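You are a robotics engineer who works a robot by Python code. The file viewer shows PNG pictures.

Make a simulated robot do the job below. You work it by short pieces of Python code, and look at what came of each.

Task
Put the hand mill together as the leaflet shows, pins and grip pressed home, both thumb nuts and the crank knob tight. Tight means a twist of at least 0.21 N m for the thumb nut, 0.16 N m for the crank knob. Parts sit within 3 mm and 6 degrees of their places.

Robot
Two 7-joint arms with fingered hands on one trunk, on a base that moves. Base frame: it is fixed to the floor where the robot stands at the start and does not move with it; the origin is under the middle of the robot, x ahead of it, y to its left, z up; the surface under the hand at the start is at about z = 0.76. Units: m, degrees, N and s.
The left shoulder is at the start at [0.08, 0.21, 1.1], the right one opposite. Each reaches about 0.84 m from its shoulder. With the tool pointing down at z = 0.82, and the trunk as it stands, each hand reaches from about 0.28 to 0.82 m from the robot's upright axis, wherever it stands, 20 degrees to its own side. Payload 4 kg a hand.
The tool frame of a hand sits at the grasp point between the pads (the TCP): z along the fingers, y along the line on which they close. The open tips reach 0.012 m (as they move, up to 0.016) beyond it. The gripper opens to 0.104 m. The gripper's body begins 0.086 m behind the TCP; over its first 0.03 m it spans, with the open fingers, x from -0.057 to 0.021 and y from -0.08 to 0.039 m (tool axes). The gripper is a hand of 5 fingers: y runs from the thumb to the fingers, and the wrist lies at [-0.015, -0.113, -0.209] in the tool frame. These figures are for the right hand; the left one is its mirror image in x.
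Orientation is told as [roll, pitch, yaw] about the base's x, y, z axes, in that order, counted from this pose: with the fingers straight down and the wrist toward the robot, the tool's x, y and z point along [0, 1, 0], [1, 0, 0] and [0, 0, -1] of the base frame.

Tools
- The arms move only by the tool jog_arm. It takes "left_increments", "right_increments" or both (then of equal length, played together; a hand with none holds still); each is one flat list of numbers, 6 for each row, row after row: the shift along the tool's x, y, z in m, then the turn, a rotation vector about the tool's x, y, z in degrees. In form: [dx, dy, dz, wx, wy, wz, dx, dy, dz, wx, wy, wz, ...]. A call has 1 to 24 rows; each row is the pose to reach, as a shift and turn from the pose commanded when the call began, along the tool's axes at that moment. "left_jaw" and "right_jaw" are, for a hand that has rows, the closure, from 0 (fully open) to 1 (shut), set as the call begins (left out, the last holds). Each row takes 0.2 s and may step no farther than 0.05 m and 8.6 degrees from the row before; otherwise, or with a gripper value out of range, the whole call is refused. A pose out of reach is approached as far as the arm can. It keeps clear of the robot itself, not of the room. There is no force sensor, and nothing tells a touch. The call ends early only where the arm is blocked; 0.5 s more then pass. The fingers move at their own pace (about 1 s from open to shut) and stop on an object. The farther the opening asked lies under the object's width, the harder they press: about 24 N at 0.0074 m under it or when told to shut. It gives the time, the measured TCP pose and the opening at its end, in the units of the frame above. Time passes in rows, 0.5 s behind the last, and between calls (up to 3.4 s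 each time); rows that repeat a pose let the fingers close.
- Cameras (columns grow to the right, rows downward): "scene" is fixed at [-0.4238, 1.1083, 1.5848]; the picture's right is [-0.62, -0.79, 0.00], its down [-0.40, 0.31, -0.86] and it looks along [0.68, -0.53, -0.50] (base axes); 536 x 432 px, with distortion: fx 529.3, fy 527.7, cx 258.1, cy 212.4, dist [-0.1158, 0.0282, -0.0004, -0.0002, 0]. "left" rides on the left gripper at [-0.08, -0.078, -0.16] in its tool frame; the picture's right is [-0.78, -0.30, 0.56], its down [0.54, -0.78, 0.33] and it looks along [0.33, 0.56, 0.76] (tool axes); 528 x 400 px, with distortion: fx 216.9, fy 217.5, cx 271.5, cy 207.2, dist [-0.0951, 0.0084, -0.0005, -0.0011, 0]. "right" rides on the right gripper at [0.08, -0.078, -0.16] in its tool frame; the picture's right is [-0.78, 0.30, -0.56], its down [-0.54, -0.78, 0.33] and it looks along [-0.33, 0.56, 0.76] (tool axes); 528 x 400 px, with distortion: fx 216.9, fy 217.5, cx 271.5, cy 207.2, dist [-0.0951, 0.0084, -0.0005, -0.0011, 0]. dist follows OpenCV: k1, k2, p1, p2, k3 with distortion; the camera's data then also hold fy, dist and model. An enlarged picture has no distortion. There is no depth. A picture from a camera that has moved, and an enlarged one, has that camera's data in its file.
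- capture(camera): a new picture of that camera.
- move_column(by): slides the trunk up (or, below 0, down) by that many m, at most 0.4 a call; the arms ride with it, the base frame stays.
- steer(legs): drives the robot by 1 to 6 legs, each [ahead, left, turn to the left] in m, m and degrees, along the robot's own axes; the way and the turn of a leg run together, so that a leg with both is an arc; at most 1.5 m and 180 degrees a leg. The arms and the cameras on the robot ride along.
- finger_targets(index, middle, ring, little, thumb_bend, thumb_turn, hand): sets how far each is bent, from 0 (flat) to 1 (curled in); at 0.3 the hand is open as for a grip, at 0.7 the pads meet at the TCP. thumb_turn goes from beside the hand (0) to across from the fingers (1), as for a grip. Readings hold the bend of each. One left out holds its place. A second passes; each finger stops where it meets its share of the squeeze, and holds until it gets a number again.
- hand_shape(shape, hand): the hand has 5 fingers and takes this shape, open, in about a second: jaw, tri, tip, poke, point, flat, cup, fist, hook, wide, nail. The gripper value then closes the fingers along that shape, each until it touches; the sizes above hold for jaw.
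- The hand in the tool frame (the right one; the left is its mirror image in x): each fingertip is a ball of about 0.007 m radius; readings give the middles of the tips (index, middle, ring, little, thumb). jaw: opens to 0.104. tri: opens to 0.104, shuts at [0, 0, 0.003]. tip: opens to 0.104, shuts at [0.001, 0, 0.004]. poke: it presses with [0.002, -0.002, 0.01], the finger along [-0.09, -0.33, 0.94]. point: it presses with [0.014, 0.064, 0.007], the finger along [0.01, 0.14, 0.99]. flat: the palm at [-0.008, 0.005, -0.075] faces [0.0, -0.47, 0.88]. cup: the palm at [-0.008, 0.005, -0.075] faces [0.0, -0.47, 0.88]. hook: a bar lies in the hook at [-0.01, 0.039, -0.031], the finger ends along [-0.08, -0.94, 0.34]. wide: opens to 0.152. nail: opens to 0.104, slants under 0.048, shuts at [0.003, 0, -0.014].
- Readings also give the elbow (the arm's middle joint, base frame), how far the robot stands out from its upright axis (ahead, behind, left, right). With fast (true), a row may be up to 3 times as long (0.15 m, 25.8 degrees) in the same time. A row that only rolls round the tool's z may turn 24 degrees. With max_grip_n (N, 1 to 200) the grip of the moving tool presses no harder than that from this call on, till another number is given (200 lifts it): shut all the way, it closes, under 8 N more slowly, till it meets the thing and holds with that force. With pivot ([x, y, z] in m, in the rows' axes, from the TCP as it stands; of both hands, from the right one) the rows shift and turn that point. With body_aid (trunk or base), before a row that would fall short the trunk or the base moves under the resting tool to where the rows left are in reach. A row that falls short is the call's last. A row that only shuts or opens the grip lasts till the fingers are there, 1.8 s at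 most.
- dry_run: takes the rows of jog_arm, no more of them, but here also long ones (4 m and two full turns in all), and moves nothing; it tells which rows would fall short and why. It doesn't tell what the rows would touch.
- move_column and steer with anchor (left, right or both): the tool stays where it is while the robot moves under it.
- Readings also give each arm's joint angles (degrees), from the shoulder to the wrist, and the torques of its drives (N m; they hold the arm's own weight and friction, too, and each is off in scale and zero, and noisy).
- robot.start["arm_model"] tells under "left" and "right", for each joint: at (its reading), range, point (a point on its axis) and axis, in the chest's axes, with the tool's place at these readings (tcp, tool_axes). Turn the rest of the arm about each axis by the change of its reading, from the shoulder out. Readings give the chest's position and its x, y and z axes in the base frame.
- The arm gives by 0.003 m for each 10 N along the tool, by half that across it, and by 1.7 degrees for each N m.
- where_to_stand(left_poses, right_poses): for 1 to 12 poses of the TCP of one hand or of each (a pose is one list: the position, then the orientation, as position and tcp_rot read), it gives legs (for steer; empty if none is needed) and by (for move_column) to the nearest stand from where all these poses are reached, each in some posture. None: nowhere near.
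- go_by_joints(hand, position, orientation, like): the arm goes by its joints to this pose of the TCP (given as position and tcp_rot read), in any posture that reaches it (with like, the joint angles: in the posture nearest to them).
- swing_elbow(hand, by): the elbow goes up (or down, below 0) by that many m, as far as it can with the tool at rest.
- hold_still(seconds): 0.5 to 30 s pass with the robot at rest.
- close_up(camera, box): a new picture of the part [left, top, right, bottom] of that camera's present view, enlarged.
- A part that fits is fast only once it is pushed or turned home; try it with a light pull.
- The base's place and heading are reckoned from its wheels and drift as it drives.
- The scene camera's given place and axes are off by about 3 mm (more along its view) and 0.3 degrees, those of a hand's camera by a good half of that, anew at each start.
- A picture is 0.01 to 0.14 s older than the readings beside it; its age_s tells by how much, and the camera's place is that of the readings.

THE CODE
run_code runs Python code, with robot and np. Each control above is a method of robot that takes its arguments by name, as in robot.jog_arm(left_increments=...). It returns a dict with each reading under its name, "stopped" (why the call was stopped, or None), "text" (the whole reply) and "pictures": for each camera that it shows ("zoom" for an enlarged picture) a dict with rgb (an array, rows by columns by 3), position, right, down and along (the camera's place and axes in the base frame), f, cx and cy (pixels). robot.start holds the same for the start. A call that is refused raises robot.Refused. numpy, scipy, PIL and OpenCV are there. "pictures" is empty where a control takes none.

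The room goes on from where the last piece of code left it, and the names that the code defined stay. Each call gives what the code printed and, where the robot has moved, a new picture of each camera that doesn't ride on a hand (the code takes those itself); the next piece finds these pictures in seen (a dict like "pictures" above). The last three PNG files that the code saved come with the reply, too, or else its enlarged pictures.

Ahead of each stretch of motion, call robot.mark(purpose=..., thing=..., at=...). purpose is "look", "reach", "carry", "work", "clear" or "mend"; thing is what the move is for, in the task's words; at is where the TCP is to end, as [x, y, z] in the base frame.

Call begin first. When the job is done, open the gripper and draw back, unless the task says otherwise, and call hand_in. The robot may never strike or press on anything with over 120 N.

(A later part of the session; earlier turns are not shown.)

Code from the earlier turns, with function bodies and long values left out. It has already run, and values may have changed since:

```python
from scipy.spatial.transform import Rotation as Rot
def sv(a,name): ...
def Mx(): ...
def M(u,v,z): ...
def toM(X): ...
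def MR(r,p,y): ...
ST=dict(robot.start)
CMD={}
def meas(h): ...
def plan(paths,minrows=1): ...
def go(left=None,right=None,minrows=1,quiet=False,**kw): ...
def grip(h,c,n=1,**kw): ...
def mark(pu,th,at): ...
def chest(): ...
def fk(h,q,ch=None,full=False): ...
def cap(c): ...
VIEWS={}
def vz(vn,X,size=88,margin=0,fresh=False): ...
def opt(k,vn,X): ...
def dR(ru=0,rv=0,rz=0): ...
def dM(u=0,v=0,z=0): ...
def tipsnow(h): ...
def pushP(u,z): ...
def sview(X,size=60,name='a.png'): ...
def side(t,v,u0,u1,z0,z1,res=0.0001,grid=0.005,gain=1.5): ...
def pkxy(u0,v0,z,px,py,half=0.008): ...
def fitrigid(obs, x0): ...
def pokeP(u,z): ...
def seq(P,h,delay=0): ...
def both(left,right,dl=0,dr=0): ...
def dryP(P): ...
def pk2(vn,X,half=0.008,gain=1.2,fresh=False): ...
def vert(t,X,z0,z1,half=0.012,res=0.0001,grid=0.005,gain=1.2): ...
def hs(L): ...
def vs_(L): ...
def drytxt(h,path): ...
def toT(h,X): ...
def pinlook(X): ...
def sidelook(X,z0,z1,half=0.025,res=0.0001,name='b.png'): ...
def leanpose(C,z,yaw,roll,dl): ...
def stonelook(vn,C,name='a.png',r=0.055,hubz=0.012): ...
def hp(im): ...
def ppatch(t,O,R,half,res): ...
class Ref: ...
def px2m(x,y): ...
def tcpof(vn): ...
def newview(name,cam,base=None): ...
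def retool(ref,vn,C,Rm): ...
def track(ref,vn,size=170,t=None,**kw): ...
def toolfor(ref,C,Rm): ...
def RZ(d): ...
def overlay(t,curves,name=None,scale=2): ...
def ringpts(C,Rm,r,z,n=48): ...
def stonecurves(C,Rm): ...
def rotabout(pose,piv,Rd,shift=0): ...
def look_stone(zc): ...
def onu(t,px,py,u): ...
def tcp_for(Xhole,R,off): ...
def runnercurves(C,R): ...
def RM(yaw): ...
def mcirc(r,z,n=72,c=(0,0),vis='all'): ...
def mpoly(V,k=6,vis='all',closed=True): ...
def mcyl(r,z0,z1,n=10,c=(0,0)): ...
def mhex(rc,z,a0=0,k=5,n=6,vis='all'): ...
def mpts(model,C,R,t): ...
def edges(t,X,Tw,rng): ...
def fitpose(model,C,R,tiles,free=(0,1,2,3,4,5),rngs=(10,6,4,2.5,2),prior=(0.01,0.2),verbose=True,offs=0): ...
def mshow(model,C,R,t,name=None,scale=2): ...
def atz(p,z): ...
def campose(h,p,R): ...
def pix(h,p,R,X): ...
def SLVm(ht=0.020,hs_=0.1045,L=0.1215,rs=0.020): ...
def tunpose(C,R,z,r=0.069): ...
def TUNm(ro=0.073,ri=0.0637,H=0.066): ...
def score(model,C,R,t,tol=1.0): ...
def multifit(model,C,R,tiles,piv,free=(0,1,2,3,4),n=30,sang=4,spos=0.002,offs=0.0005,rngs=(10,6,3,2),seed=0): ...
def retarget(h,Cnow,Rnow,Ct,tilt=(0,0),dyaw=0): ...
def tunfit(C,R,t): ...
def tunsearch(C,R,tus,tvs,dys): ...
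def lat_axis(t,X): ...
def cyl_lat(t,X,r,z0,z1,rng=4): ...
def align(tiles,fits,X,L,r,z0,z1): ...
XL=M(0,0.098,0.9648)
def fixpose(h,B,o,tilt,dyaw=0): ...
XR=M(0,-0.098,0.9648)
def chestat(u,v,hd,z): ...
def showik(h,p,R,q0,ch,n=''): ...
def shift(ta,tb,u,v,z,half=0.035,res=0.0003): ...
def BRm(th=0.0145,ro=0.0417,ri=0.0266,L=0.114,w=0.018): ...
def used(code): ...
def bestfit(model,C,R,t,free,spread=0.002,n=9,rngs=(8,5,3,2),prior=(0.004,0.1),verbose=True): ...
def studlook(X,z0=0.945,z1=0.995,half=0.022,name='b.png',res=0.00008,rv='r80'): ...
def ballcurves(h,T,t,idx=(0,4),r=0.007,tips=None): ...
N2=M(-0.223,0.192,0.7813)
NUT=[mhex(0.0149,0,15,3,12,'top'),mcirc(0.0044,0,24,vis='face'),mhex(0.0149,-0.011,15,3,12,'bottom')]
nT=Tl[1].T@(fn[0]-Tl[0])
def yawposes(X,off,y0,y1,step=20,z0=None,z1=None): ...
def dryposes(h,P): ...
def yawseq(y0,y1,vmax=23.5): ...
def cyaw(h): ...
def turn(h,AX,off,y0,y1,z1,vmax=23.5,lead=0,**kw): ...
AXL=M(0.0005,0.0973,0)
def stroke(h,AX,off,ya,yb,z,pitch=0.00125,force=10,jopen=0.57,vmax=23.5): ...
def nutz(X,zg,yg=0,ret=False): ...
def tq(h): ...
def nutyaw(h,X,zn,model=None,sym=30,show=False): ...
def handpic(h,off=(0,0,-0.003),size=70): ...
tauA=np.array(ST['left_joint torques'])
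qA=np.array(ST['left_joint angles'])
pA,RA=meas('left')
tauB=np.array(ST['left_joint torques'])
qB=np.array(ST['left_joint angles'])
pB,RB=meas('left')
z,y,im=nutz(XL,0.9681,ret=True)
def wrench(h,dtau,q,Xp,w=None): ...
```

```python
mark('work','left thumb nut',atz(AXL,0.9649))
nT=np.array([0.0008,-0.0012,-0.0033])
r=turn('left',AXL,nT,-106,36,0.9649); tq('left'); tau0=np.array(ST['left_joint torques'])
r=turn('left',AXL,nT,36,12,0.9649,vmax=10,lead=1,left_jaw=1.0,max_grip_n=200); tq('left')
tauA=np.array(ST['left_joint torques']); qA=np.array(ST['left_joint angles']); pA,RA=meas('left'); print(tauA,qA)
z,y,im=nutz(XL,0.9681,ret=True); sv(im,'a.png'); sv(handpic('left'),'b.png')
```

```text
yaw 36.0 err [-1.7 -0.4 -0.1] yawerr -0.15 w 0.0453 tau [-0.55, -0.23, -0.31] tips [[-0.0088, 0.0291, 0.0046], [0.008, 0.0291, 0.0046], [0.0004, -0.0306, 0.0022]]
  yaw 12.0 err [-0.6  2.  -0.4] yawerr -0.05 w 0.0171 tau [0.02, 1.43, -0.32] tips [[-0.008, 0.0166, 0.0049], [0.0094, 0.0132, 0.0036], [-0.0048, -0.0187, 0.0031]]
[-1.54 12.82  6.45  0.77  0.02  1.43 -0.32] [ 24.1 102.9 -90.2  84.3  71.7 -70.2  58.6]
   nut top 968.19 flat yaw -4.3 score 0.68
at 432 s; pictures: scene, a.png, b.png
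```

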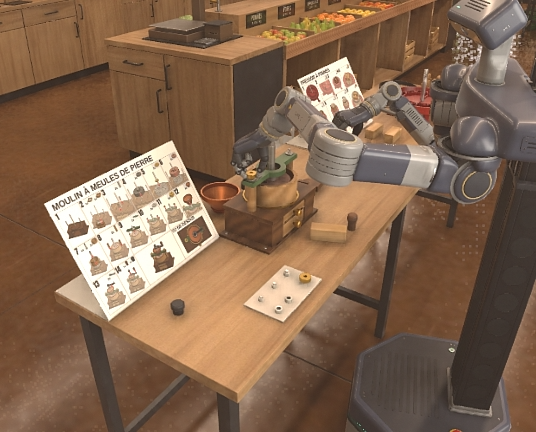

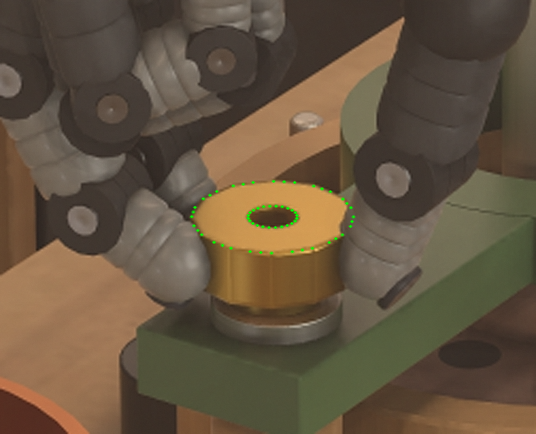

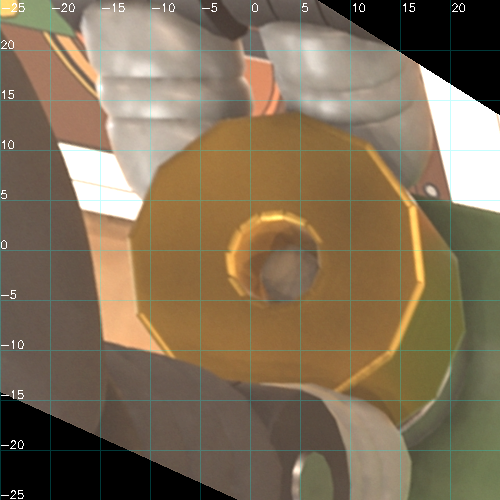

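```python
r=turn('left',AXL,nT,12,-2,0.9649,vmax=10); tq('left')
tauA=np.array(ST['left_joint torques']); qA=np.array(ST['left_joint angles']); pA,RA=meas('left'); print(tauA,qA)
z,y,im=nutz(XL,0.9681,ret=True); sv(im,'a.png'); sv(handpic('left'),'b.png')
```

```text
yaw -2.0 err [-0.5  2.6 -0.9] yawerr 0.45 w 0.0177 tau [0.23, 1.6, -0.35] tips [[-0.009, 0.0172, 0.0035], [0.01, 0.0112, 0.0029], [-0.0034, -0.0192, 0.0024]]
[-2.3  13.36  6.29  0.76  0.23  1.6  -0.35] [ 27.6 101.1 -87.9  83.9  77.  -64.   41.2]
   nut top 968.23 flat yaw 14.6 score 0.72
at 433 s; pictures: scene, a.png, b.png
```

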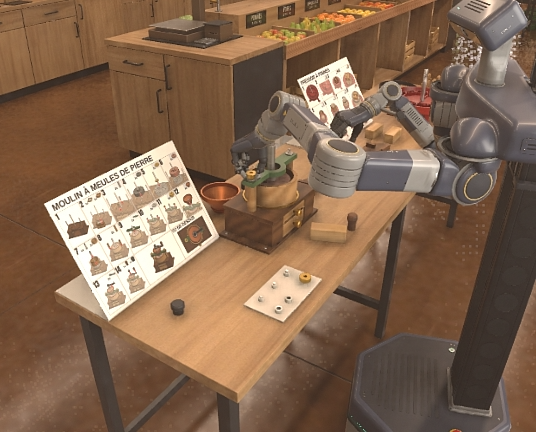

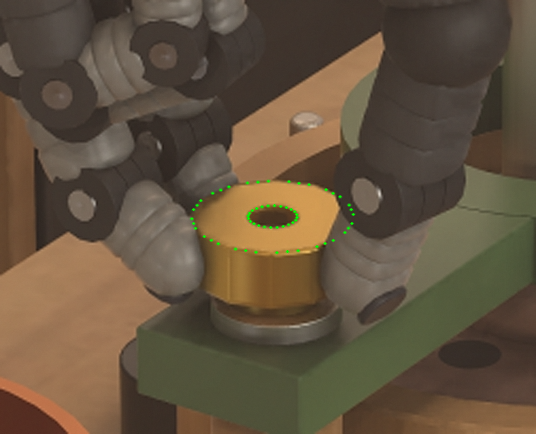

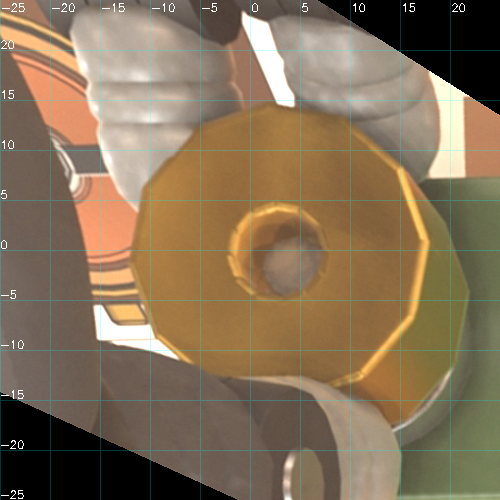

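```python
imA=sview(atz(XL,0.962),25,None)['rgb']
mark('clear','left thumb nut',atz(AXL,0.9649))
r=grip('left',0.57); tq('left')
tauB=np.array(ST['left_joint torques']); qB=np.array(ST['left_joint angles']); pB,RB=meas('left')
print(tauA-tauB, qA-qB, np.degrees(Rot.from_matrix(RA@RB.T).as_rotvec()), (pA-pB)*1e3)
wrench('left',tauA-tauB,qB,atz(XL,0.962))
z,y,im=nutz(XL,0.9681,ret=True); sv(im,'a.png'); sv(handpic('left'),'b.png')
```

```text
left M [0.0015 0.0972 0.9651] rpyM [ 0.2 -0.1 -2.1] errM mm [-0.2  0.7  0.2] deg [ 0.2 -0.1 -0. ] w 0.0453 tri [0.53, 0.53, 0.96, 0.97, 0.53, 1.0]
    q [27.4, 100.9, -87.8, 83.9, 77.2, -63.9, 40.8] tau [0.72, 13.23, 4.39, -0.63, -0.36, 0.27, -0.21]
t 434.2 stopped None chest [0.1465, -0.0358, 1.1044]
    tips [[-0.0087, 0.029, 0.004], [0.0096, 0.0301, 0.0045], [0.0251, -0.0065, -0.0575], [0.0367, -0.0069, -0.0627], [-0.0004, -0.0299, 0.0026]]
  yaw -2.0 err [-0.2  0.7  0.2] yawerr -0.05 w 0.0453 tau [-0.36, 0.27, -0.21] tips [[-0.0087, 0.029, 0.004], [0.0096, 0.0301, 0.0045], [-0.0004, -0.0299, 0.0026]]
[-3.02  0.13  1.9   1.39  0.59  1.33 -0.14] [ 0.2  0.2 -0.1  0.  -0.2 -0.1  0.4] [0.1913 0.0583 0.5003] [-0.9  1.7 -1.1]
F [ 1.6 -4.8  1.8] T [-0.01  0.05 -0.44] sd [2.54 1.09 1.18 0.25 0.58 0.17] res [ 0.01  0.15 -0.07 -0.    0.    0.    0.  ]
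   nut top 968.14 flat yaw 12.7 score 0.65
at 434 s; pictures: scene, a.png, b.png
```

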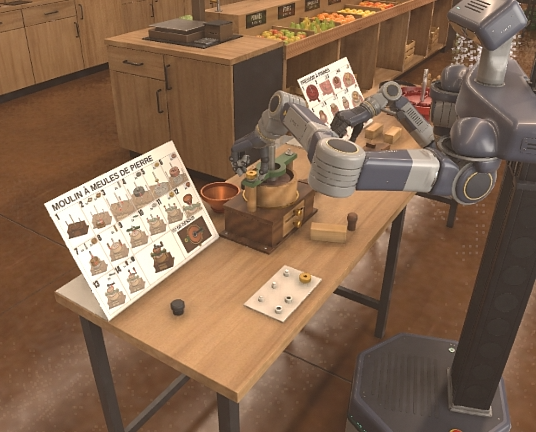

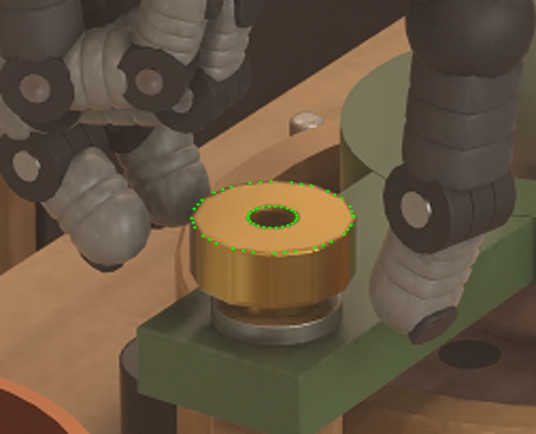

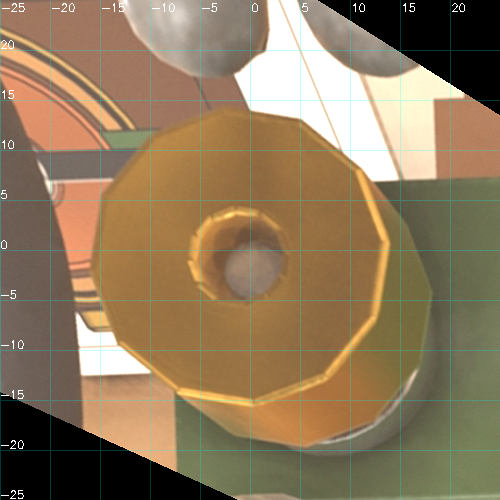

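```python
print(toM(N2),toM(XL),toM(XR),toM(AXL))
t=sview(N2,30,None)
f=bestfit(NUT,N2,RM(0),t,free=(0,1,5)); print(toM(f[0])); sv(mshow(NUT,*f,t,None,1),'a.png')
R12=MR(0,0,12)
path=[(M(-0.005,0.100,0.995),MR(0,0,0),0.02,0.01),(M(-0.09,0.16,0.99),MR(0,0,5),0.04,0.04),(M(-0.2213,0.19,0.87),R12,0.04,0.04),(M(-0.2213,0.19,0.812),R12,0.03,0)]
print(drytxt('left',path), len(plan({'left':path})['left']))
```

```text
[-0.223   0.192   0.7813] [0.     0.098  0.9648] [-0.     -0.098   0.9648] [0.0005 0.0973 0.    ]
fit C [-0.2241  0.1912  0.7813] tilt(u,v)deg [0. 0.] yaw 8.9 inl [0.45]
[-0.2241  0.1912  0.7813]
every row is in reach 12
at 434 s; pictures: scene, a.png
```

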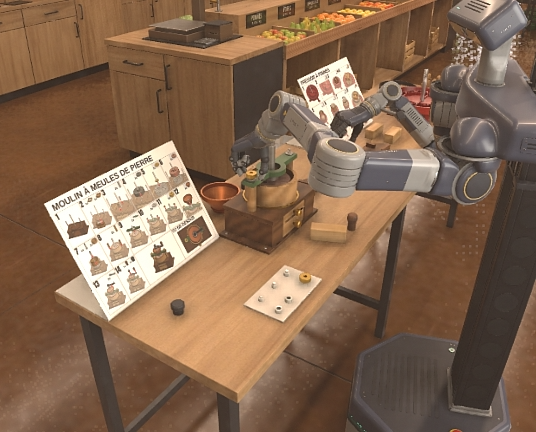

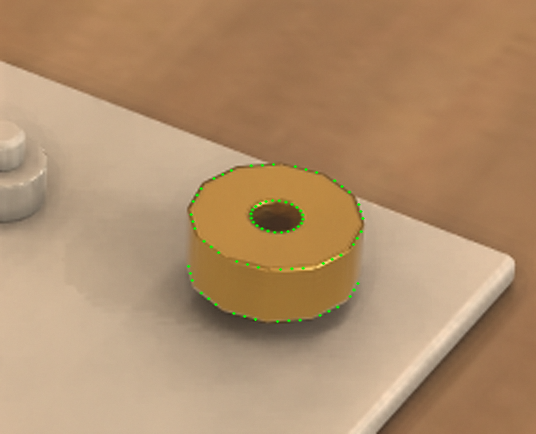

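```python
mark('reach','right thumb nut',M(-0.2213,0.19,0.80))
path[-1]=(M(-0.2213,0.19,0.802),R12,0.025,0)
r=go(left=path)
newview('l90','left'); T=tcpof('l90'); t=vz('l90',N2,70,fresh=True)
f=bestfit(NUT,M(-0.2213,0.19,0.7815),RM(8),t,free=(0,1,5)); print(toM(f[0]),'tool',T[1].T@(f[0]-T[0])); sv(mshow(NUT,*f,t,None,1),'a.png')
```

```text
left M [-0.2213  0.1915  0.8034] rpyM [ 0.4  0.1 11.7] errM mm [0.  1.5 1.4] deg [ 0.4  0.2 -0.4] w 0.0453 tri [0.53, 0.53, 0.95, 0.96, 0.53, 1.0]
    q [73.5, 78.5, -110.3, 127.3, 35.8, -60.2, 61.3] tau [0.67, 9.82, 3.47, 2.39, -0.31, 0.03, -0.36]
t 437.8 stopped None chest [0.1442, -0.0371, 1.1047]
fit C [-0.2232  0.1921  0.7815] tilt(u,v)deg [0. 0.] yaw 8.9 inl [0.41]
[-0.2232  0.1921  0.7815] tool [ 0.0002 -0.0021  0.0212]
at 438 s; pictures: scene, a.png
```

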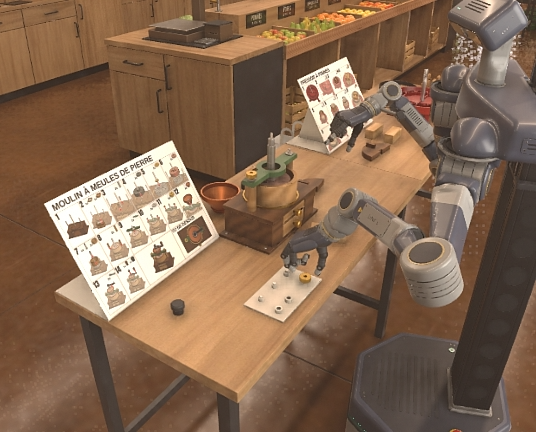

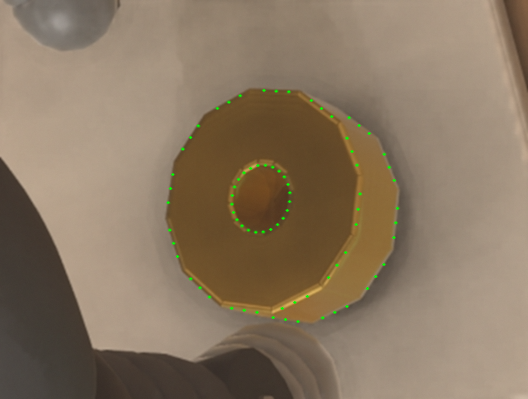

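```python
pg=M(-0.2217,0.1898,0.7773)
mark('reach','right thumb nut',pg)
r=go(left=[(pg,R12,0.012,0)])
newview('l91','left'); T=tcpof('l91'); t=vz('l91',N2,70,fresh=True)
f=bestfit(NUT,M(-0.223,0.192,0.7815),RM(8),t,free=(0,1,5)); print(toM(f[0]),'tool',T[1].T@(f[0]-T[0])); sv(mshow(NUT,*f,t,None,1),'a.png')
```

```text
left M [-0.2224  0.1901  0.7789] rpyM [ 0.2  0.  11.8] errM mm [-0.7  0.3  1.6] deg [ 0.2  0.  -0.2] w 0.0453 tri [0.53, 0.53, 0.95, 0.96, 0.53, 1.0]
    q [73.7, 74.7, -115.4, 124.9, 29.4, -58.2, 62.5] tau [1.27, 8.89, 3.32, 3.38, -0.51, 0.1, -0.23]
t 438.7 stopped None chest [0.1446, -0.0385, 1.1058]
fit C [-0.2229  0.1918  0.7815] tilt(u,v)deg [0. 0.] yaw 10.3 inl [0.55]
[-0.2229  0.1918  0.7815] tool [ 0.0023 -0.0009 -0.0038]
at 439 s; pictures: scene, a.png
```

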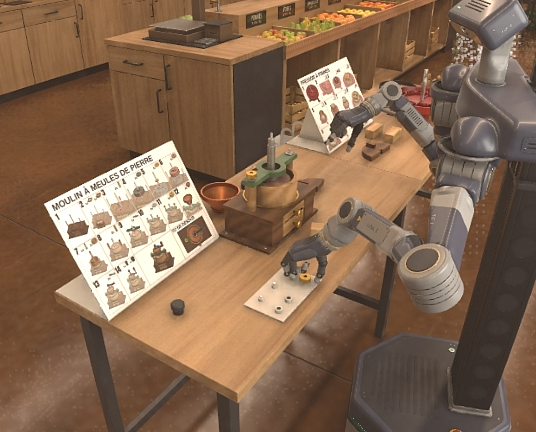

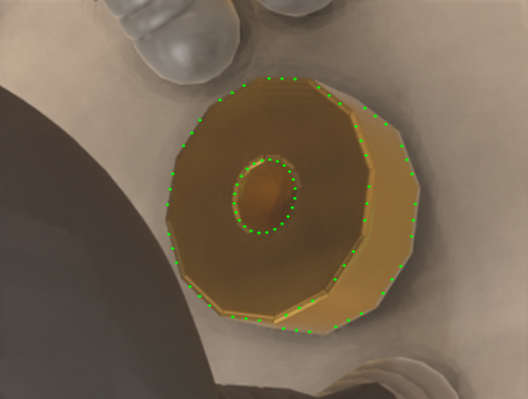

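```python
pg2=pg+dM(0,0.0013,0)
r=go(left=[(pg2,R12,0.012,0)],left_jaw=1.0,max_grip_n=8,minrows=5); print(ST['left_fingertips'])
mark('carry','right thumb nut',M(-0.2217,0.191,0.81))
r=go(left=[(pg2+dM(0,0,0.012),R12,0.008,0.002),(pg2+dM(0,0,0.032),R12,0.015,0)]); print(ST['left_fingertips'])
newview('l92','left'); T=tcpof('l92'); C=T[0]+T[1]@nT; t=vz('l92',C,70,fresh=True)
f=bestfit(NUT,C,RM(10),t,free=(0,1,2,3,4,5)); print(toM(f[0]),'tool',T[1].T@(f[0]-T[0])); sv(mshow(NUT,*f,t,None,1),'a.png')
sview(C,30,'b.png');
```

```text
left M [-0.2217  0.1901  0.7782] rpyM [ 0.5  0.1 11.9] errM mm [ 0.  -1.   0.9] deg [ 0.5  0.2 -0.2] w 0.0187 tri [0.65, 0.63, 0.99, 1.0, 0.61, 1.0]
    q [73.7, 74.8, -115.3, 124.7, 29.5, -58.1, 62.4] tau [0.84, 8.73, 3.53, 3.1, -0.46, -0.05, -0.27]
t 441.0 stopped None chest [0.1445, -0.0387, 1.1058]
[[-0.0088, 0.0134, 0.0036], [0.0089, 0.017, 0.0047], [0.025, -0.007, -0.0616], [0.0357, -0.0079, -0.0663], [0.0, -0.022, 0.0033]]
left M [-0.2211  0.1907  0.8097] rpyM [ 0.4  0.1 11.9] errM mm [ 0.6 -0.4  0.4] deg [ 0.4  0.2 -0.2] w 0.0185 tri [0.65, 0.62, 1.0, 1.0, 0.61, 1.0]
    q [72.9, 79.6, -109.4, 127.6, 37.2, -60.5, 61.7] tau [0.71, 9.5, 3.81, 3.15, -0.44, 0.03, -0.3]
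t 442.2 stopped None chest [0.1451, -0.0361, 1.1055]
[[-0.0088, 0.0134, 0.0036], [0.0089, 0.017, 0.0047], [0.025, -0.0055, -0.0649], [0.0374, -0.0058, -0.0698], [0.0, -0.022, 0.0033]]
fit C [-0.2238  0.1918  0.8148] tilt(u,v)deg [2.11 4.15] yaw 10.3 inl [0.47]
[-0.2238  0.1918  0.8148] tool [ 0.0013 -0.0034 -0.0072]
at 442 s; pictures: scene, a.png, b.png
```

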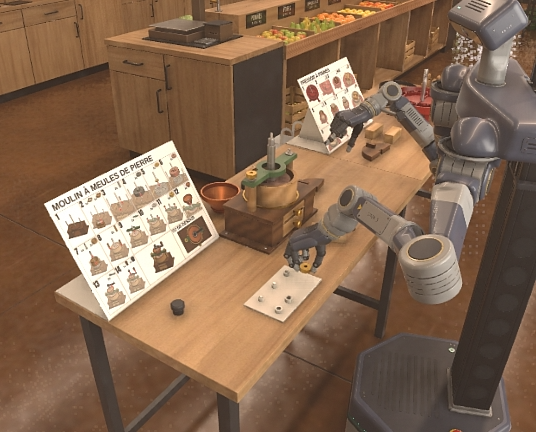

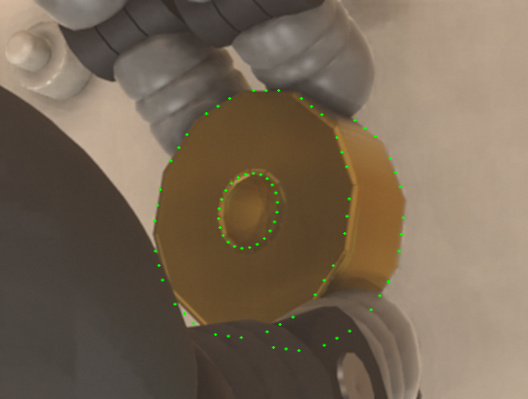

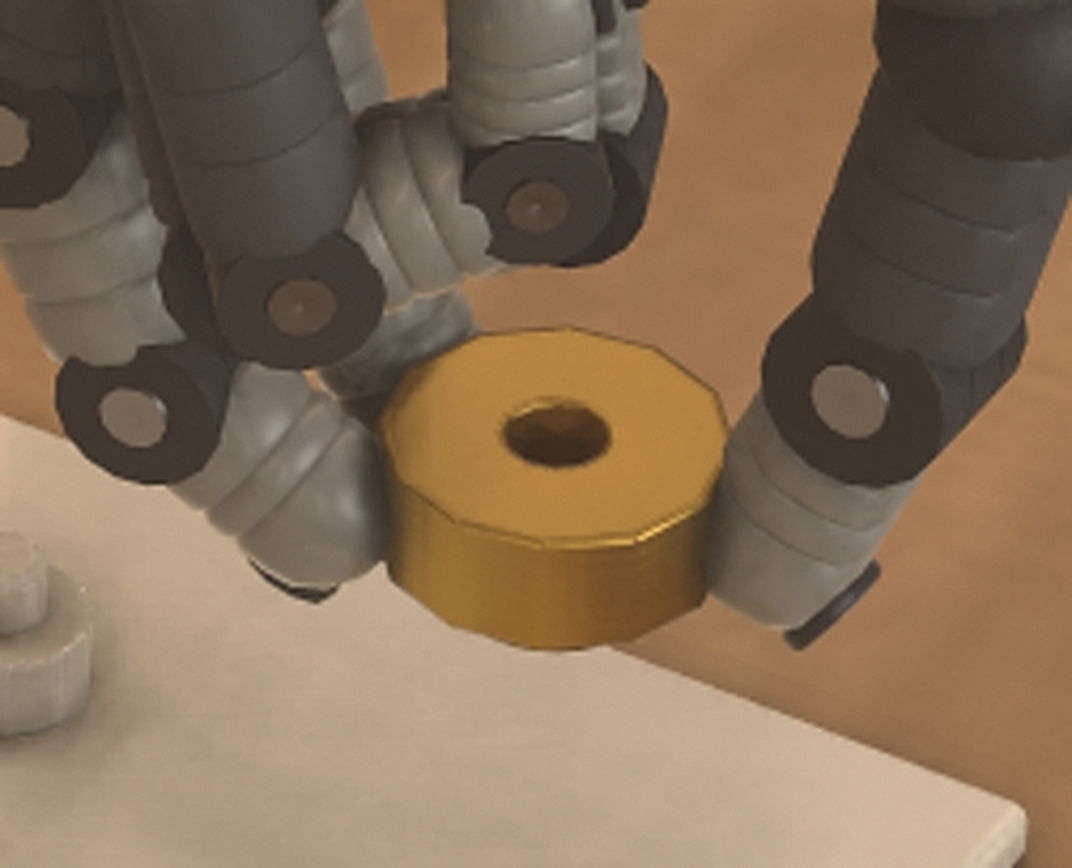

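```python
ts=sview(C,30,None); th=vz('l92',C,70,fresh=True)
ims=[]
for t in (th,ts):
    best=None
    for tu in (-4,0,4):
        for tv in (-4,0,4):
            R0_=Mx()@Rot.from_rotvec(np.radians([tu,tv,0])).as_matrix()@Mx().T@RM(10)
            f=fitpose(NUT,M(-0.2238,0.1918,0.8135),R0_,[t],free=(0,1,2,3,4,5),rngs=(10,6,4,2),prior=(0.003,0.2),verbose=False); s=score(NUT,*f,t)
            if best is None or s>best[0]: best=(s,f)
    f=fitpose(NUT,*best[1],[t],free=(0,1,2,3,4,5),rngs=(2,),prior=(0.003,0.2)); print(best[0],'tool',T[1].T@(f[0]-T[0])); ims.append(mshow(NUT,*f,t,None,1))
sv(hs(ims),'a.png')
```

```text
fit C [-0.2227  0.1931  0.8117] tilt(u,v)deg [-0.33  0.96] yaw 9.8 inl [0.6]
0.6578544974327087 tool [ 0.0024 -0.0021 -0.0042]
fit C [-0.2242  0.1933  0.8129] tilt(u,v)deg [-0.17  0.3 ] yaw 10.0 inl [0.51]
0.7681109309196472 tool [ 0.0029 -0.0035 -0.0053]
at 442 s; pictures: a.png
```

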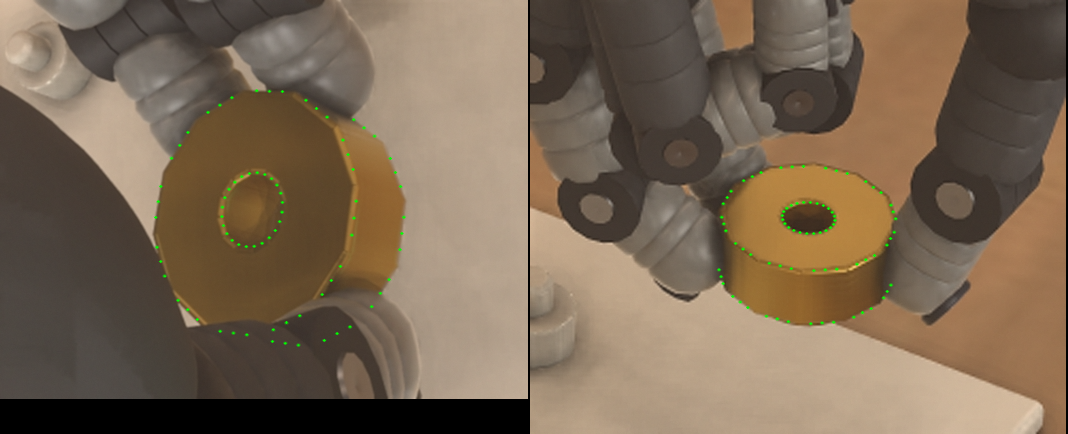

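```python
nT=np.array([0.0024,-0.0023,-0.004])
R15=MR(0,0,15)
ph=tcp_for(atz(XR,0.9865),R15,nT)
path=[(M(-0.19,0.16,0.90),R12,0.04,0.04),(M(-0.125,-0.07,0.995),R15,0.045,0.05),(ph+dM(-0.02,0,0.008),R15,0.035,0.015),(ph,R15,0.012,0)]
print(drytxt('left',path), len(plan({'left':path})['left']))
mark('carry','right thumb nut',ph)
r=go(left=path); print(ST['left_fingertips'])
t1,t2=studlook(XR)
sv(handpic('left'),'a.png')
```

```text
every row is in reach 15
left M [ 0.0019 -0.0999  0.9818] rpyM [ 0.1  0.1 14.4] errM mm [-1.  -0.2 -0.7] deg [ 0.1  0.1 -0.6] w 0.0183 tri [0.65, 0.62, 1.0, 1.0, 0.61, 1.0]
    q [-9.1, 101.1, -86.9, 70.1, 63.7, -86.9, 74.5] tau [1.03, 15.35, 4.26, -0.11, -0.7, -0.05, -0.24]
t 446.3 stopped None chest [0.1471, -0.0368, 1.1048]
[[-0.0088, 0.0134, 0.0036], [0.0089, 0.017, 0.0047], [0.025, -0.0055, -0.0649], [0.0374, -0.0058, -0.0698], [0.0, -0.022, 0.0033]]
e [array([ 0.78, -0.62]), array([-0.87, -0.5 ])]
at 446 s; pictures: scene, b.png, a.png
```

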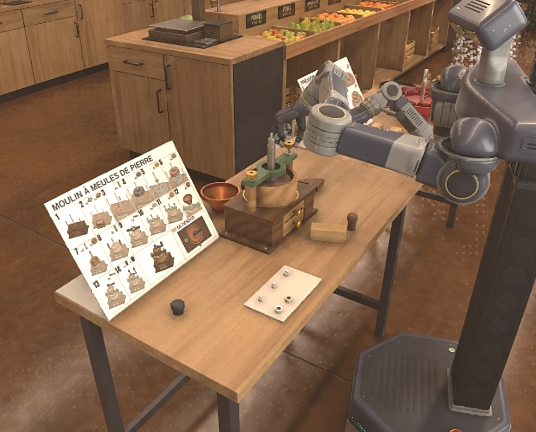

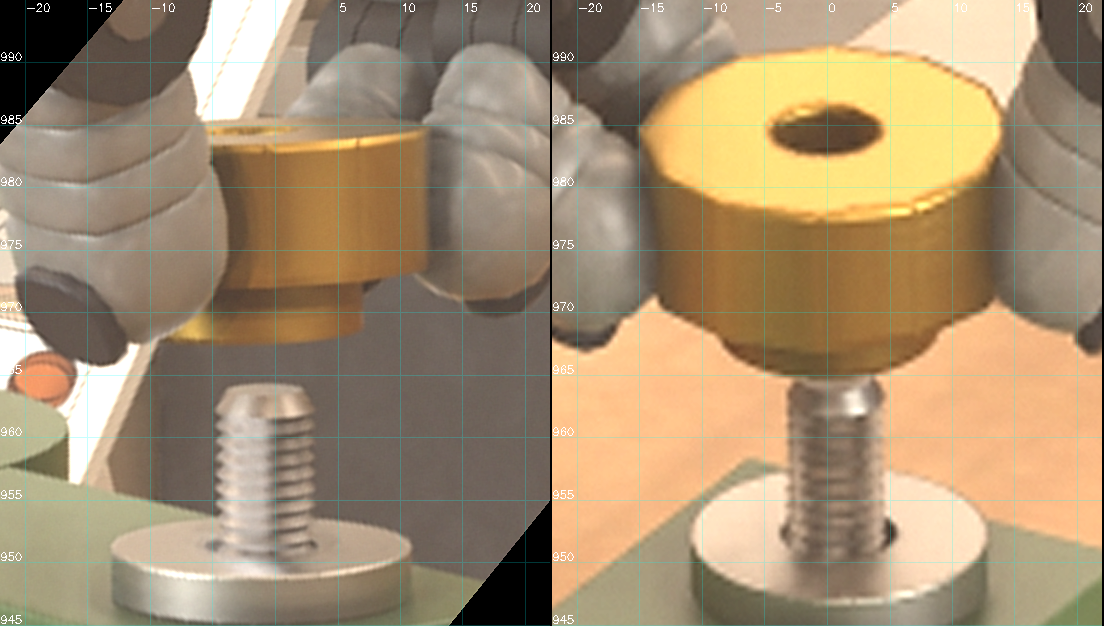

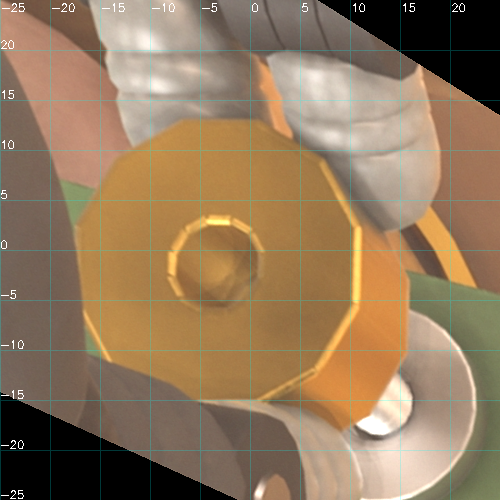

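```python
p1=CMD['left'][0]+dM(0.0004,-0.0019,-0.0025)
mark('carry','right thumb nut',p1)
r=go(left=[(p1,R15,0.005,0)])
t1,t2=studlook(XR)
```

```text
left M [ 0.001  -0.1017  0.9788] rpyM [ 0.1  0.1 14.4] errM mm [-2.2 -0.1 -1.2] deg [ 0.1  0.1 -0.6] w 0.0183 tri [0.65, 0.62, 1.0, 1.0, 0.61, 1.0]
    q [-9.4, 100.8, -87.1, 70.0, 63.4, -86.8, 74.7] tau [0.57, 15.06, 3.88, -0.75, -0.68, 0.02, -0.28]
t 447.0 stopped None chest [0.1471, -0.0369, 1.1048]
e [array([ 0.78, -0.62]), array([-0.87, -0.5 ])]
at 447 s; pictures: scene, b.png
```

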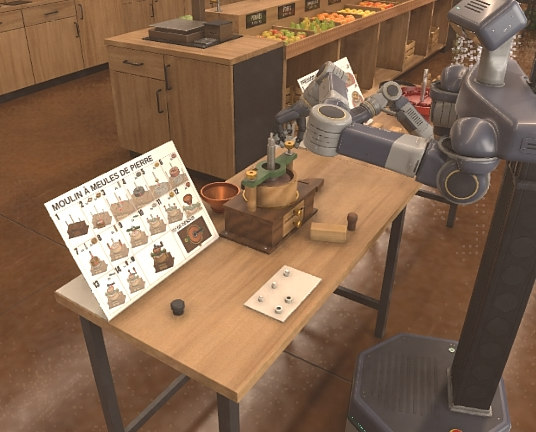

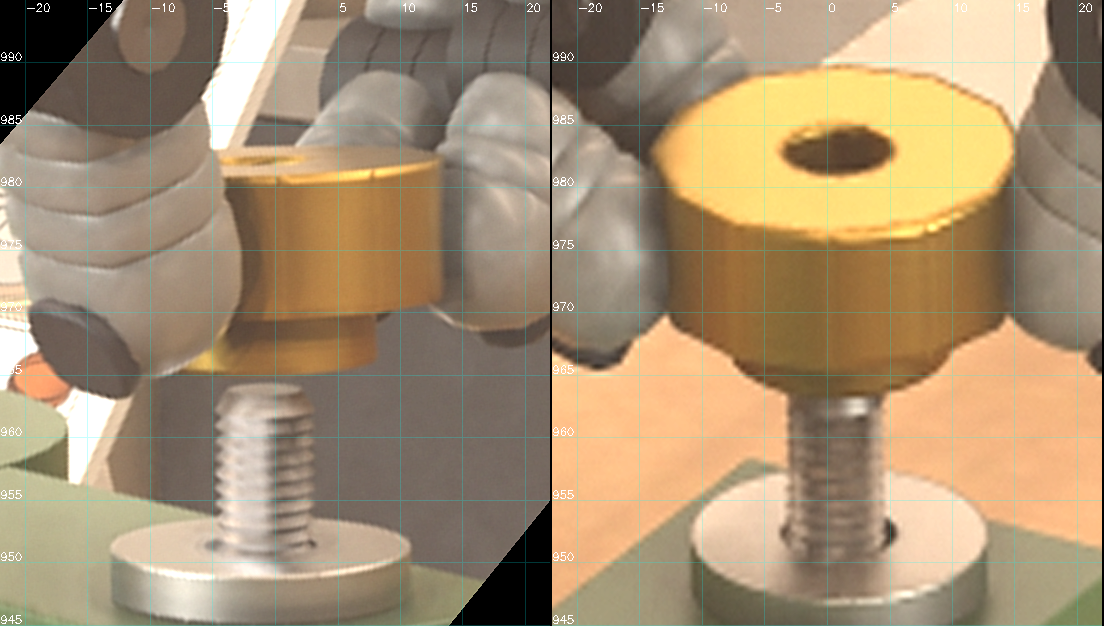

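```python
p2=CMD['left'][0]+dM(0.0005,0,-0.0105)
mark('carry','right thumb nut',p2)
r=go(left=[(p2,R15,0.003,0)]); tq('left')
t1,t2=studlook(XR); print(nutz(XR,0.9735))
```

```text
left M [ 0.0027 -0.1016  0.9712] rpyM [ 0.1  0.1 14.4] errM mm [-1.1 -0.   1.7] deg [ 0.1  0.1 -0.6] w 0.0178 tri [0.66, 0.62, 1.0, 1.0, 0.61, 1.0]
    q [-9.3, 99.7, -87.6, 70.4, 62.5, -86.1, 75.4] tau [1.17, 14.6, 4.19, -0.28, -0.69, -0.06, -0.24]
t 448.0 stopped None chest [0.147, -0.0368, 1.1048]
  yaw 15.0 err [-1.1 -0.   1.7] yawerr -0.55 w 0.0178 tau [-0.69, -0.06, -0.24] tips [[-0.0088, 0.0134, 0.0036], [0.0093, 0.0162, 0.004], [0.0, -0.022, 0.0033]]
e [array([ 0.78, -0.62]), array([-0.87, -0.5 ])]
   nut top 973.1 flat yaw 9.6 score 0.78
(np.float64(0.9731038635413678), np.float64(9.633871745478903))
at 448 s; pictures: scene, b.png
```

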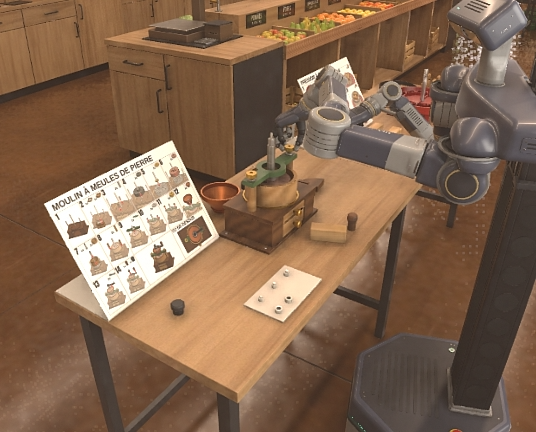

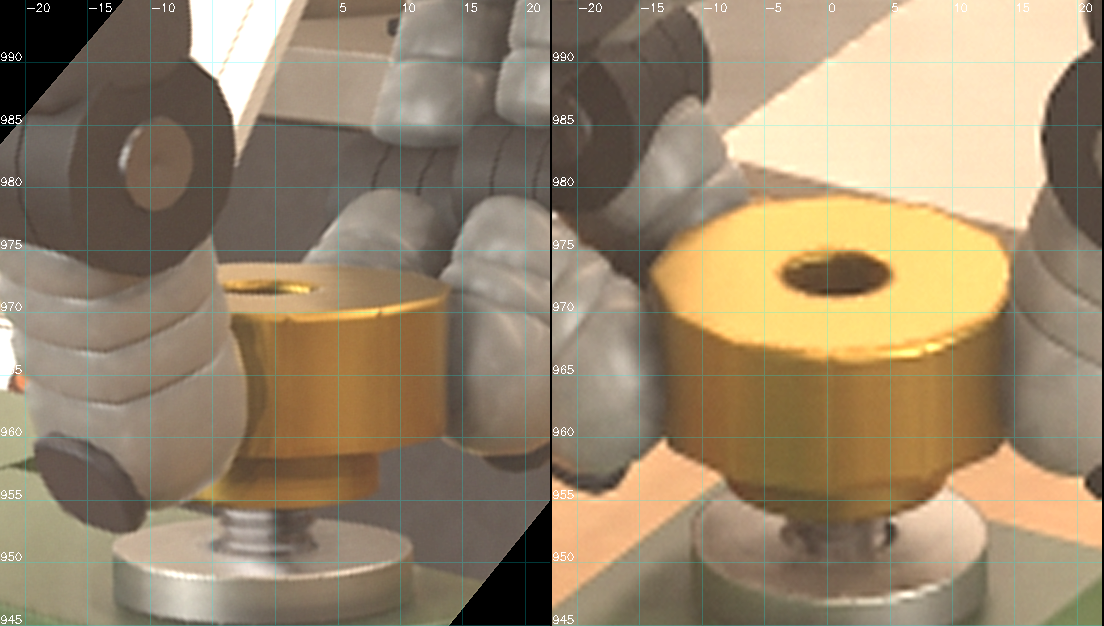

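```python
print(toM(CMD['left'][0]+R15@nT), toM(meas('left')[0]+R15@nT))
AXR=M(0.0003,-0.0995,0); z=0.967
def yp(AX,ys,z): return [(atz(AX,z)-MR(0,0,y)@nT*[1,1,0],MR(0,0,y)) for y in ys]
print(dryposes('left',yp(AXR,range(0,-131,-10),z)))
print(dryposes('left',yp(AXR,range(20,141,10),z)))
q=np.array(ST['left_joint angles'])
for y in (-30,-60,-80,-90,-100):
    p,R=yp(AXR,[y],z)[0]; q=showik('left',p,R,q,chest(),str(y))
q=np.array(ST['left_joint angles'])
for y in (40,60,80,90,100):
    p,R=yp(AXR,[y],z)[0]; q=showik('left',p,R,q,chest(),str(y))
X,Rt,pts,ax=fk('right',ST['right_joint angles'],None,True); print([toM(p).round(2) for p in pts], toM(VIEWS['r80']['fix']['position']))
```

```text
[ 0.0009 -0.0999  0.9735] [-0.0002 -0.0999  0.9752]
left hand would fall short: row 14 (row 14: joint 4 at its end (1 is at the shoulder); short by 0.002 m and 12.0 degrees; no clear posture reaches the last pose from here; it does with the base 0.1 m ahead and 0.0 to the left; it does with the tool turned by [12.0, -27.0, 0.0] degrees about the base axes; with body_aid the robot
left hand would fall short: row 9, 10, 11, 12, 13 (row 9: joint 4, 6 at its end (1 is at the shoulder); short by 0.002 m and 4.0 degrees; no clear posture reaches the last pose from here; it does with the base 0.0 m ahead and -0.2 to the left; it does with the tool turned by [-11.0, -28.0, 0.0] degrees about the base axes; with 
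   -30 [ -0.  85. -67.  73.  65. -75.  21.] 0.0 elbow [-0.25  0.2   1.07] wrist [-0.09 -0.03  1.18]
   -60 [ -1.  84. -62.  62.  83. -76. -20.] 0.0 elbow [-0.25  0.19  1.07] wrist [-0.04  0.    1.18]
   -80 [ -5.  86. -61.  49.  94. -83. -47.] 0.0 elbow [-0.24  0.17  1.08] wrist [-0.01  0.02  1.18]
   -90 [ -9.  88. -61.  41.  98. -88. -59.] 0.0 elbow [-0.23  0.15  1.09] wrist [0.01 0.01 1.18]
   -100 [-13.  90. -61.  31. 100. -94. -72.] 0.0 elbow [-0.23  0.13  1.1 ] wrist [0.03 0.01 1.18]
   40 [-19.  99. -90.  59.  61. -99.  94.] 0.0 elbow [-0.23  0.1   1.15] wrist [-0.09 -0.16  1.17]
   60 [ -27.  101.  -98.   45.   68. -106.  107.] 0.0 elbow [-0.23  0.06  1.17] wrist [-0.07 -0.19  1.17]
   80 [ -37.   99.  -99.   24.   68. -113.  114.] 0.0 elbow [-0.24  0.01  1.16] wrist [-0.03 -0.2   1.17]
   90 [ -46.   97.  -87.    6.   54. -115.  113.] 0.0 elbow [-0.25 -0.03  1.14] wrist [-0.01 -0.21  1.18]
   100 [ -47.   98. -147.    2.  116. -115.  120.] 9.2 elbow [-0.26 -0.04  1.16] wrist [-0.   -0.2   1.18]
[array([-0.39, -0.31,  1.17]), array([-0.39, -0.31,  1.1 ]), array([-0.38, -0.37,  1.03]), array([-0.37, -0.48,  0.86]), array([-0.31, -0.47,  0.93]), array([-0.16, -0.46,  1.06]), array([-0.13, -0.41,  1.03])] [-0.2172 -0.3719  1.0201]
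at 448 s; pictures: scene
```

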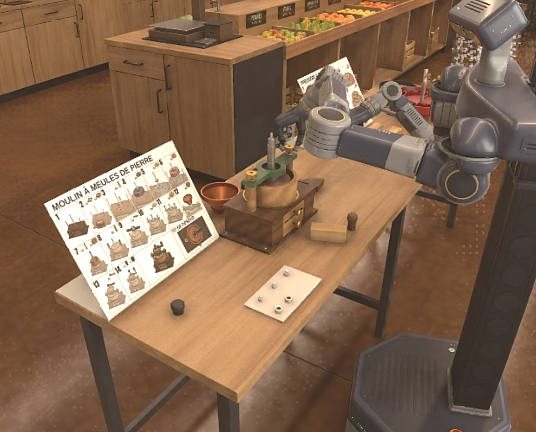

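```python
mark('work','right thumb nut',atz(AXR,0.9675))
r=turn('left',AXR,nT,15,-95,0.9672,vmax=18,max_grip_n=10); tq('left')
t1,t2=studlook(XR); z,y,im=nutz(XR,0.9728,ret=True); sv(handpic('left'),'a.png')
```

```text
yaw -95.0 err [-0.3  0.8  2.7] yawerr -0.05 w 0.0199 tau [1.18, 0.36, -0.35] tips [[-0.0088, 0.0122, 0.0049], [0.0094, 0.0146, 0.0031], [-0.0007, -0.0212, 0.0034]]
e [array([ 0.78, -0.62]), array([-0.87, -0.5 ])]
   nut top 972.68 flat yaw -7.2 score 0.51
at 450 s; pictures: scene, b.png, a.png
```

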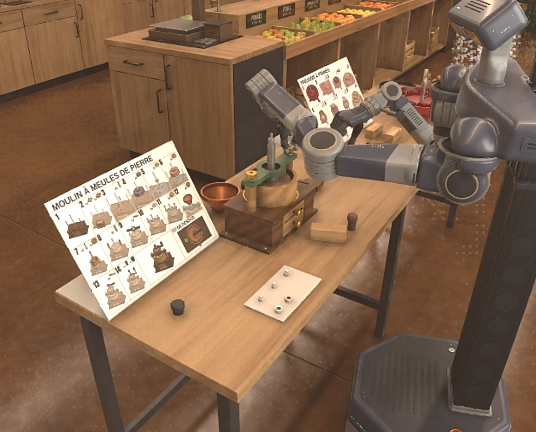

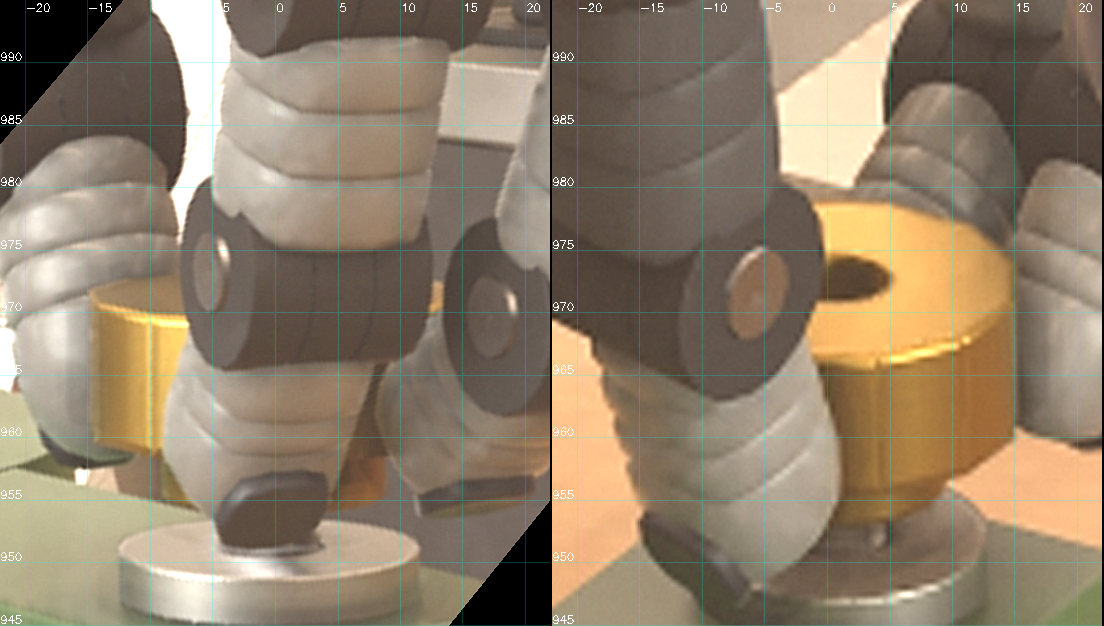

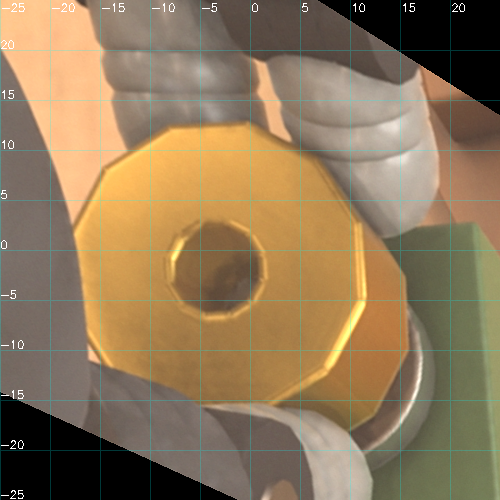

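```python
AXR=M(0.0003,-0.099,0); nT=np.array([0.0012,-0.0015,-0.0033])
mark('work','right thumb nut',atz(AXR,0.967))
top=0.97268
for k in range(2):
    r=stroke('left',AXR,nT,70,-100,top-0.0035)
    if r['stopped']: break
    top,_=nutz(XR,top-0.0006)
t1,t2=studlook(XR); sv(handpic('left'),'a.png')
```

```text
t 456.9 z 0.9686 err [ 0.1 -0.7  0. ] yaw -100.2 w 0.0203 tau [1.91, -0.29, -0.2] tips [[-0.0078, 0.0161], [0.0101, 0.0154], [0.0001, -0.0204]]
   nut top 972.1 flat yaw -7.8 score 0.71
t 463.9 z 0.9678 err [-0.4 -0.1 -0.2] yaw -100.0 w 0.0207 tau [1.42, 0.54, -0.4] tips [[-0.0087, 0.0135], [0.0085, 0.0158], [-0.0009, -0.02]]
   nut top 971.59 flat yaw -2.2 score 0.6
e [array([ 0.78, -0.62]), array([-0.87, -0.5 ])]
at 464 s; pictures: scene, b.png, a.png
```

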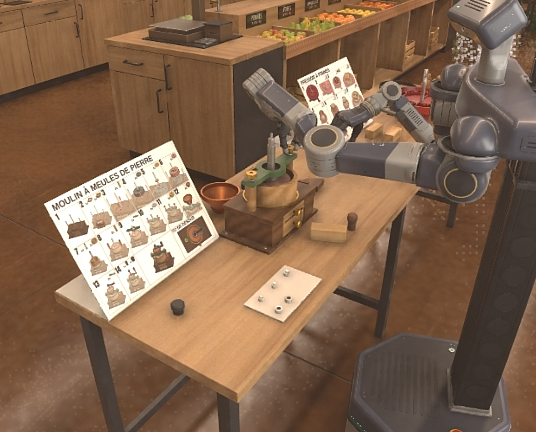

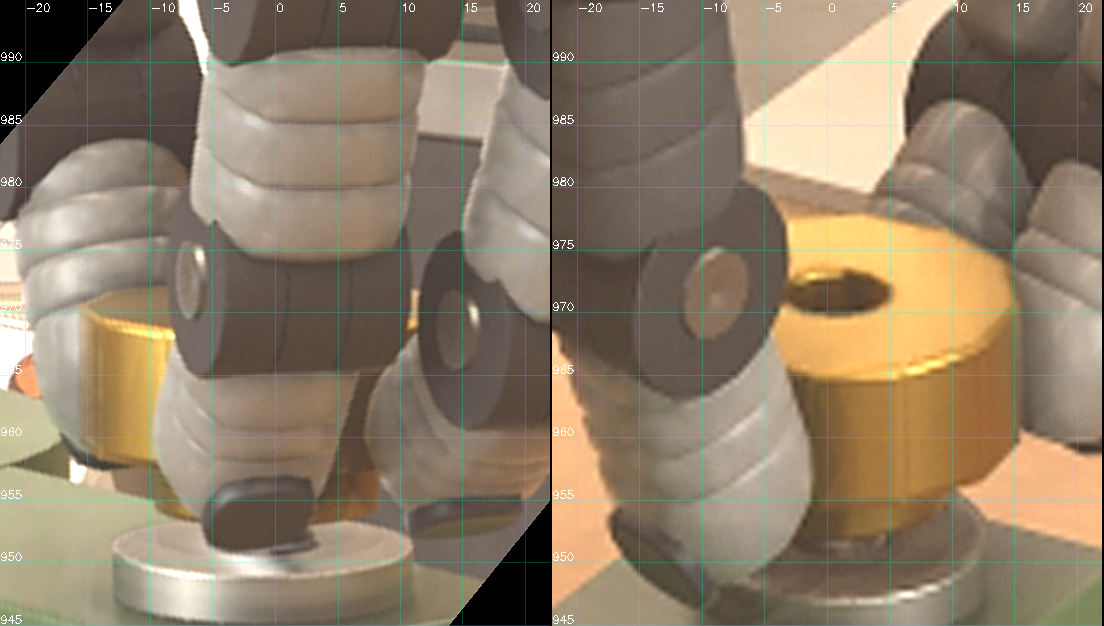

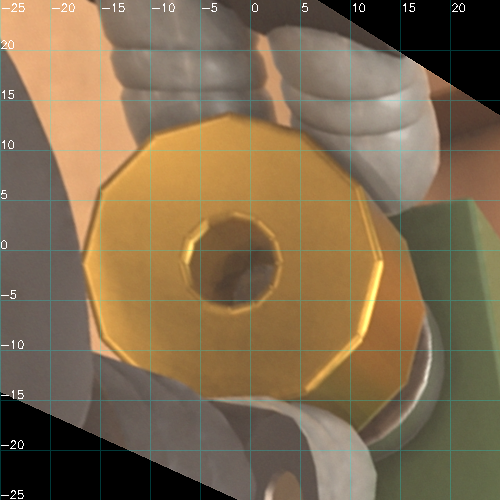

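```python
for k in range(5):
    r=stroke('left',AXR,nT,70,-100,max(top-0.003,0.9655))
    if r['stopped']: break
    t_,_=nutz(XR,top-0.0006)
    if abs(t_-(top-0.00057))>0.0003: print('unexpected'); top=t_; break
    top=t_
    if top<0.96885: break
t1,t2=studlook(XR); sv(handpic('left'),'a.png')
```

```text
t 470.8 z 0.9667 err [-1.5 -0.8 -1.3] yaw -100.2 w 0.0206 tau [1.38, -0.1, -0.29] tips [[-0.0097, 0.0143], [0.0091, 0.0149], [-0.0003, -0.0219]]
   nut top 971.02 flat yaw 12.6 score 0.7
t 477.9 z 0.9678 err [0.8 0.6 0.4] yaw -99.8 w 0.0206 tau [1.75, -0.33, -0.22] tips [[-0.0081, 0.017], [0.0091, 0.0157], [0.0002, -0.02]]
   nut top 970.46 flat yaw -10.6 score 0.69
t 484.7 z 0.9672 err [-1.1  0.5  0.3] yaw -100.2 w 0.0233 tau [1.53, 0.46, -0.31] tips [[-0.0076, 0.0141], [0.0087, 0.0158], [-0.0011, -0.0204]]
   nut top 969.87 flat yaw -6.9 score 0.66
t 491.7 z 0.9662 err [ 0.6  0.1 -0.1] yaw -100.2 w 0.0209 tau [1.34, -0.39, -0.17] tips [[-0.0086, 0.0148], [0.0087, 0.0148], [-0.0002, -0.0219]]
   nut top 969.3 flat yaw -7.7 score 0.67
t 498.7 z 0.965 err [-0.5  0.9 -0.7] yaw -100.0 w 0.0198 tau [1.57, -0.47, -0.22] tips [[-0.0082, 0.0162], [0.0092, 0.0148], [0.0013, -0.0191]]
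   nut top 968.73 flat yaw 11.9 score 0.64
e [array([ 0.78, -0.62]), array([-0.87, -0.5 ])]
at 499 s; pictures: scene, b.png, a.png
```

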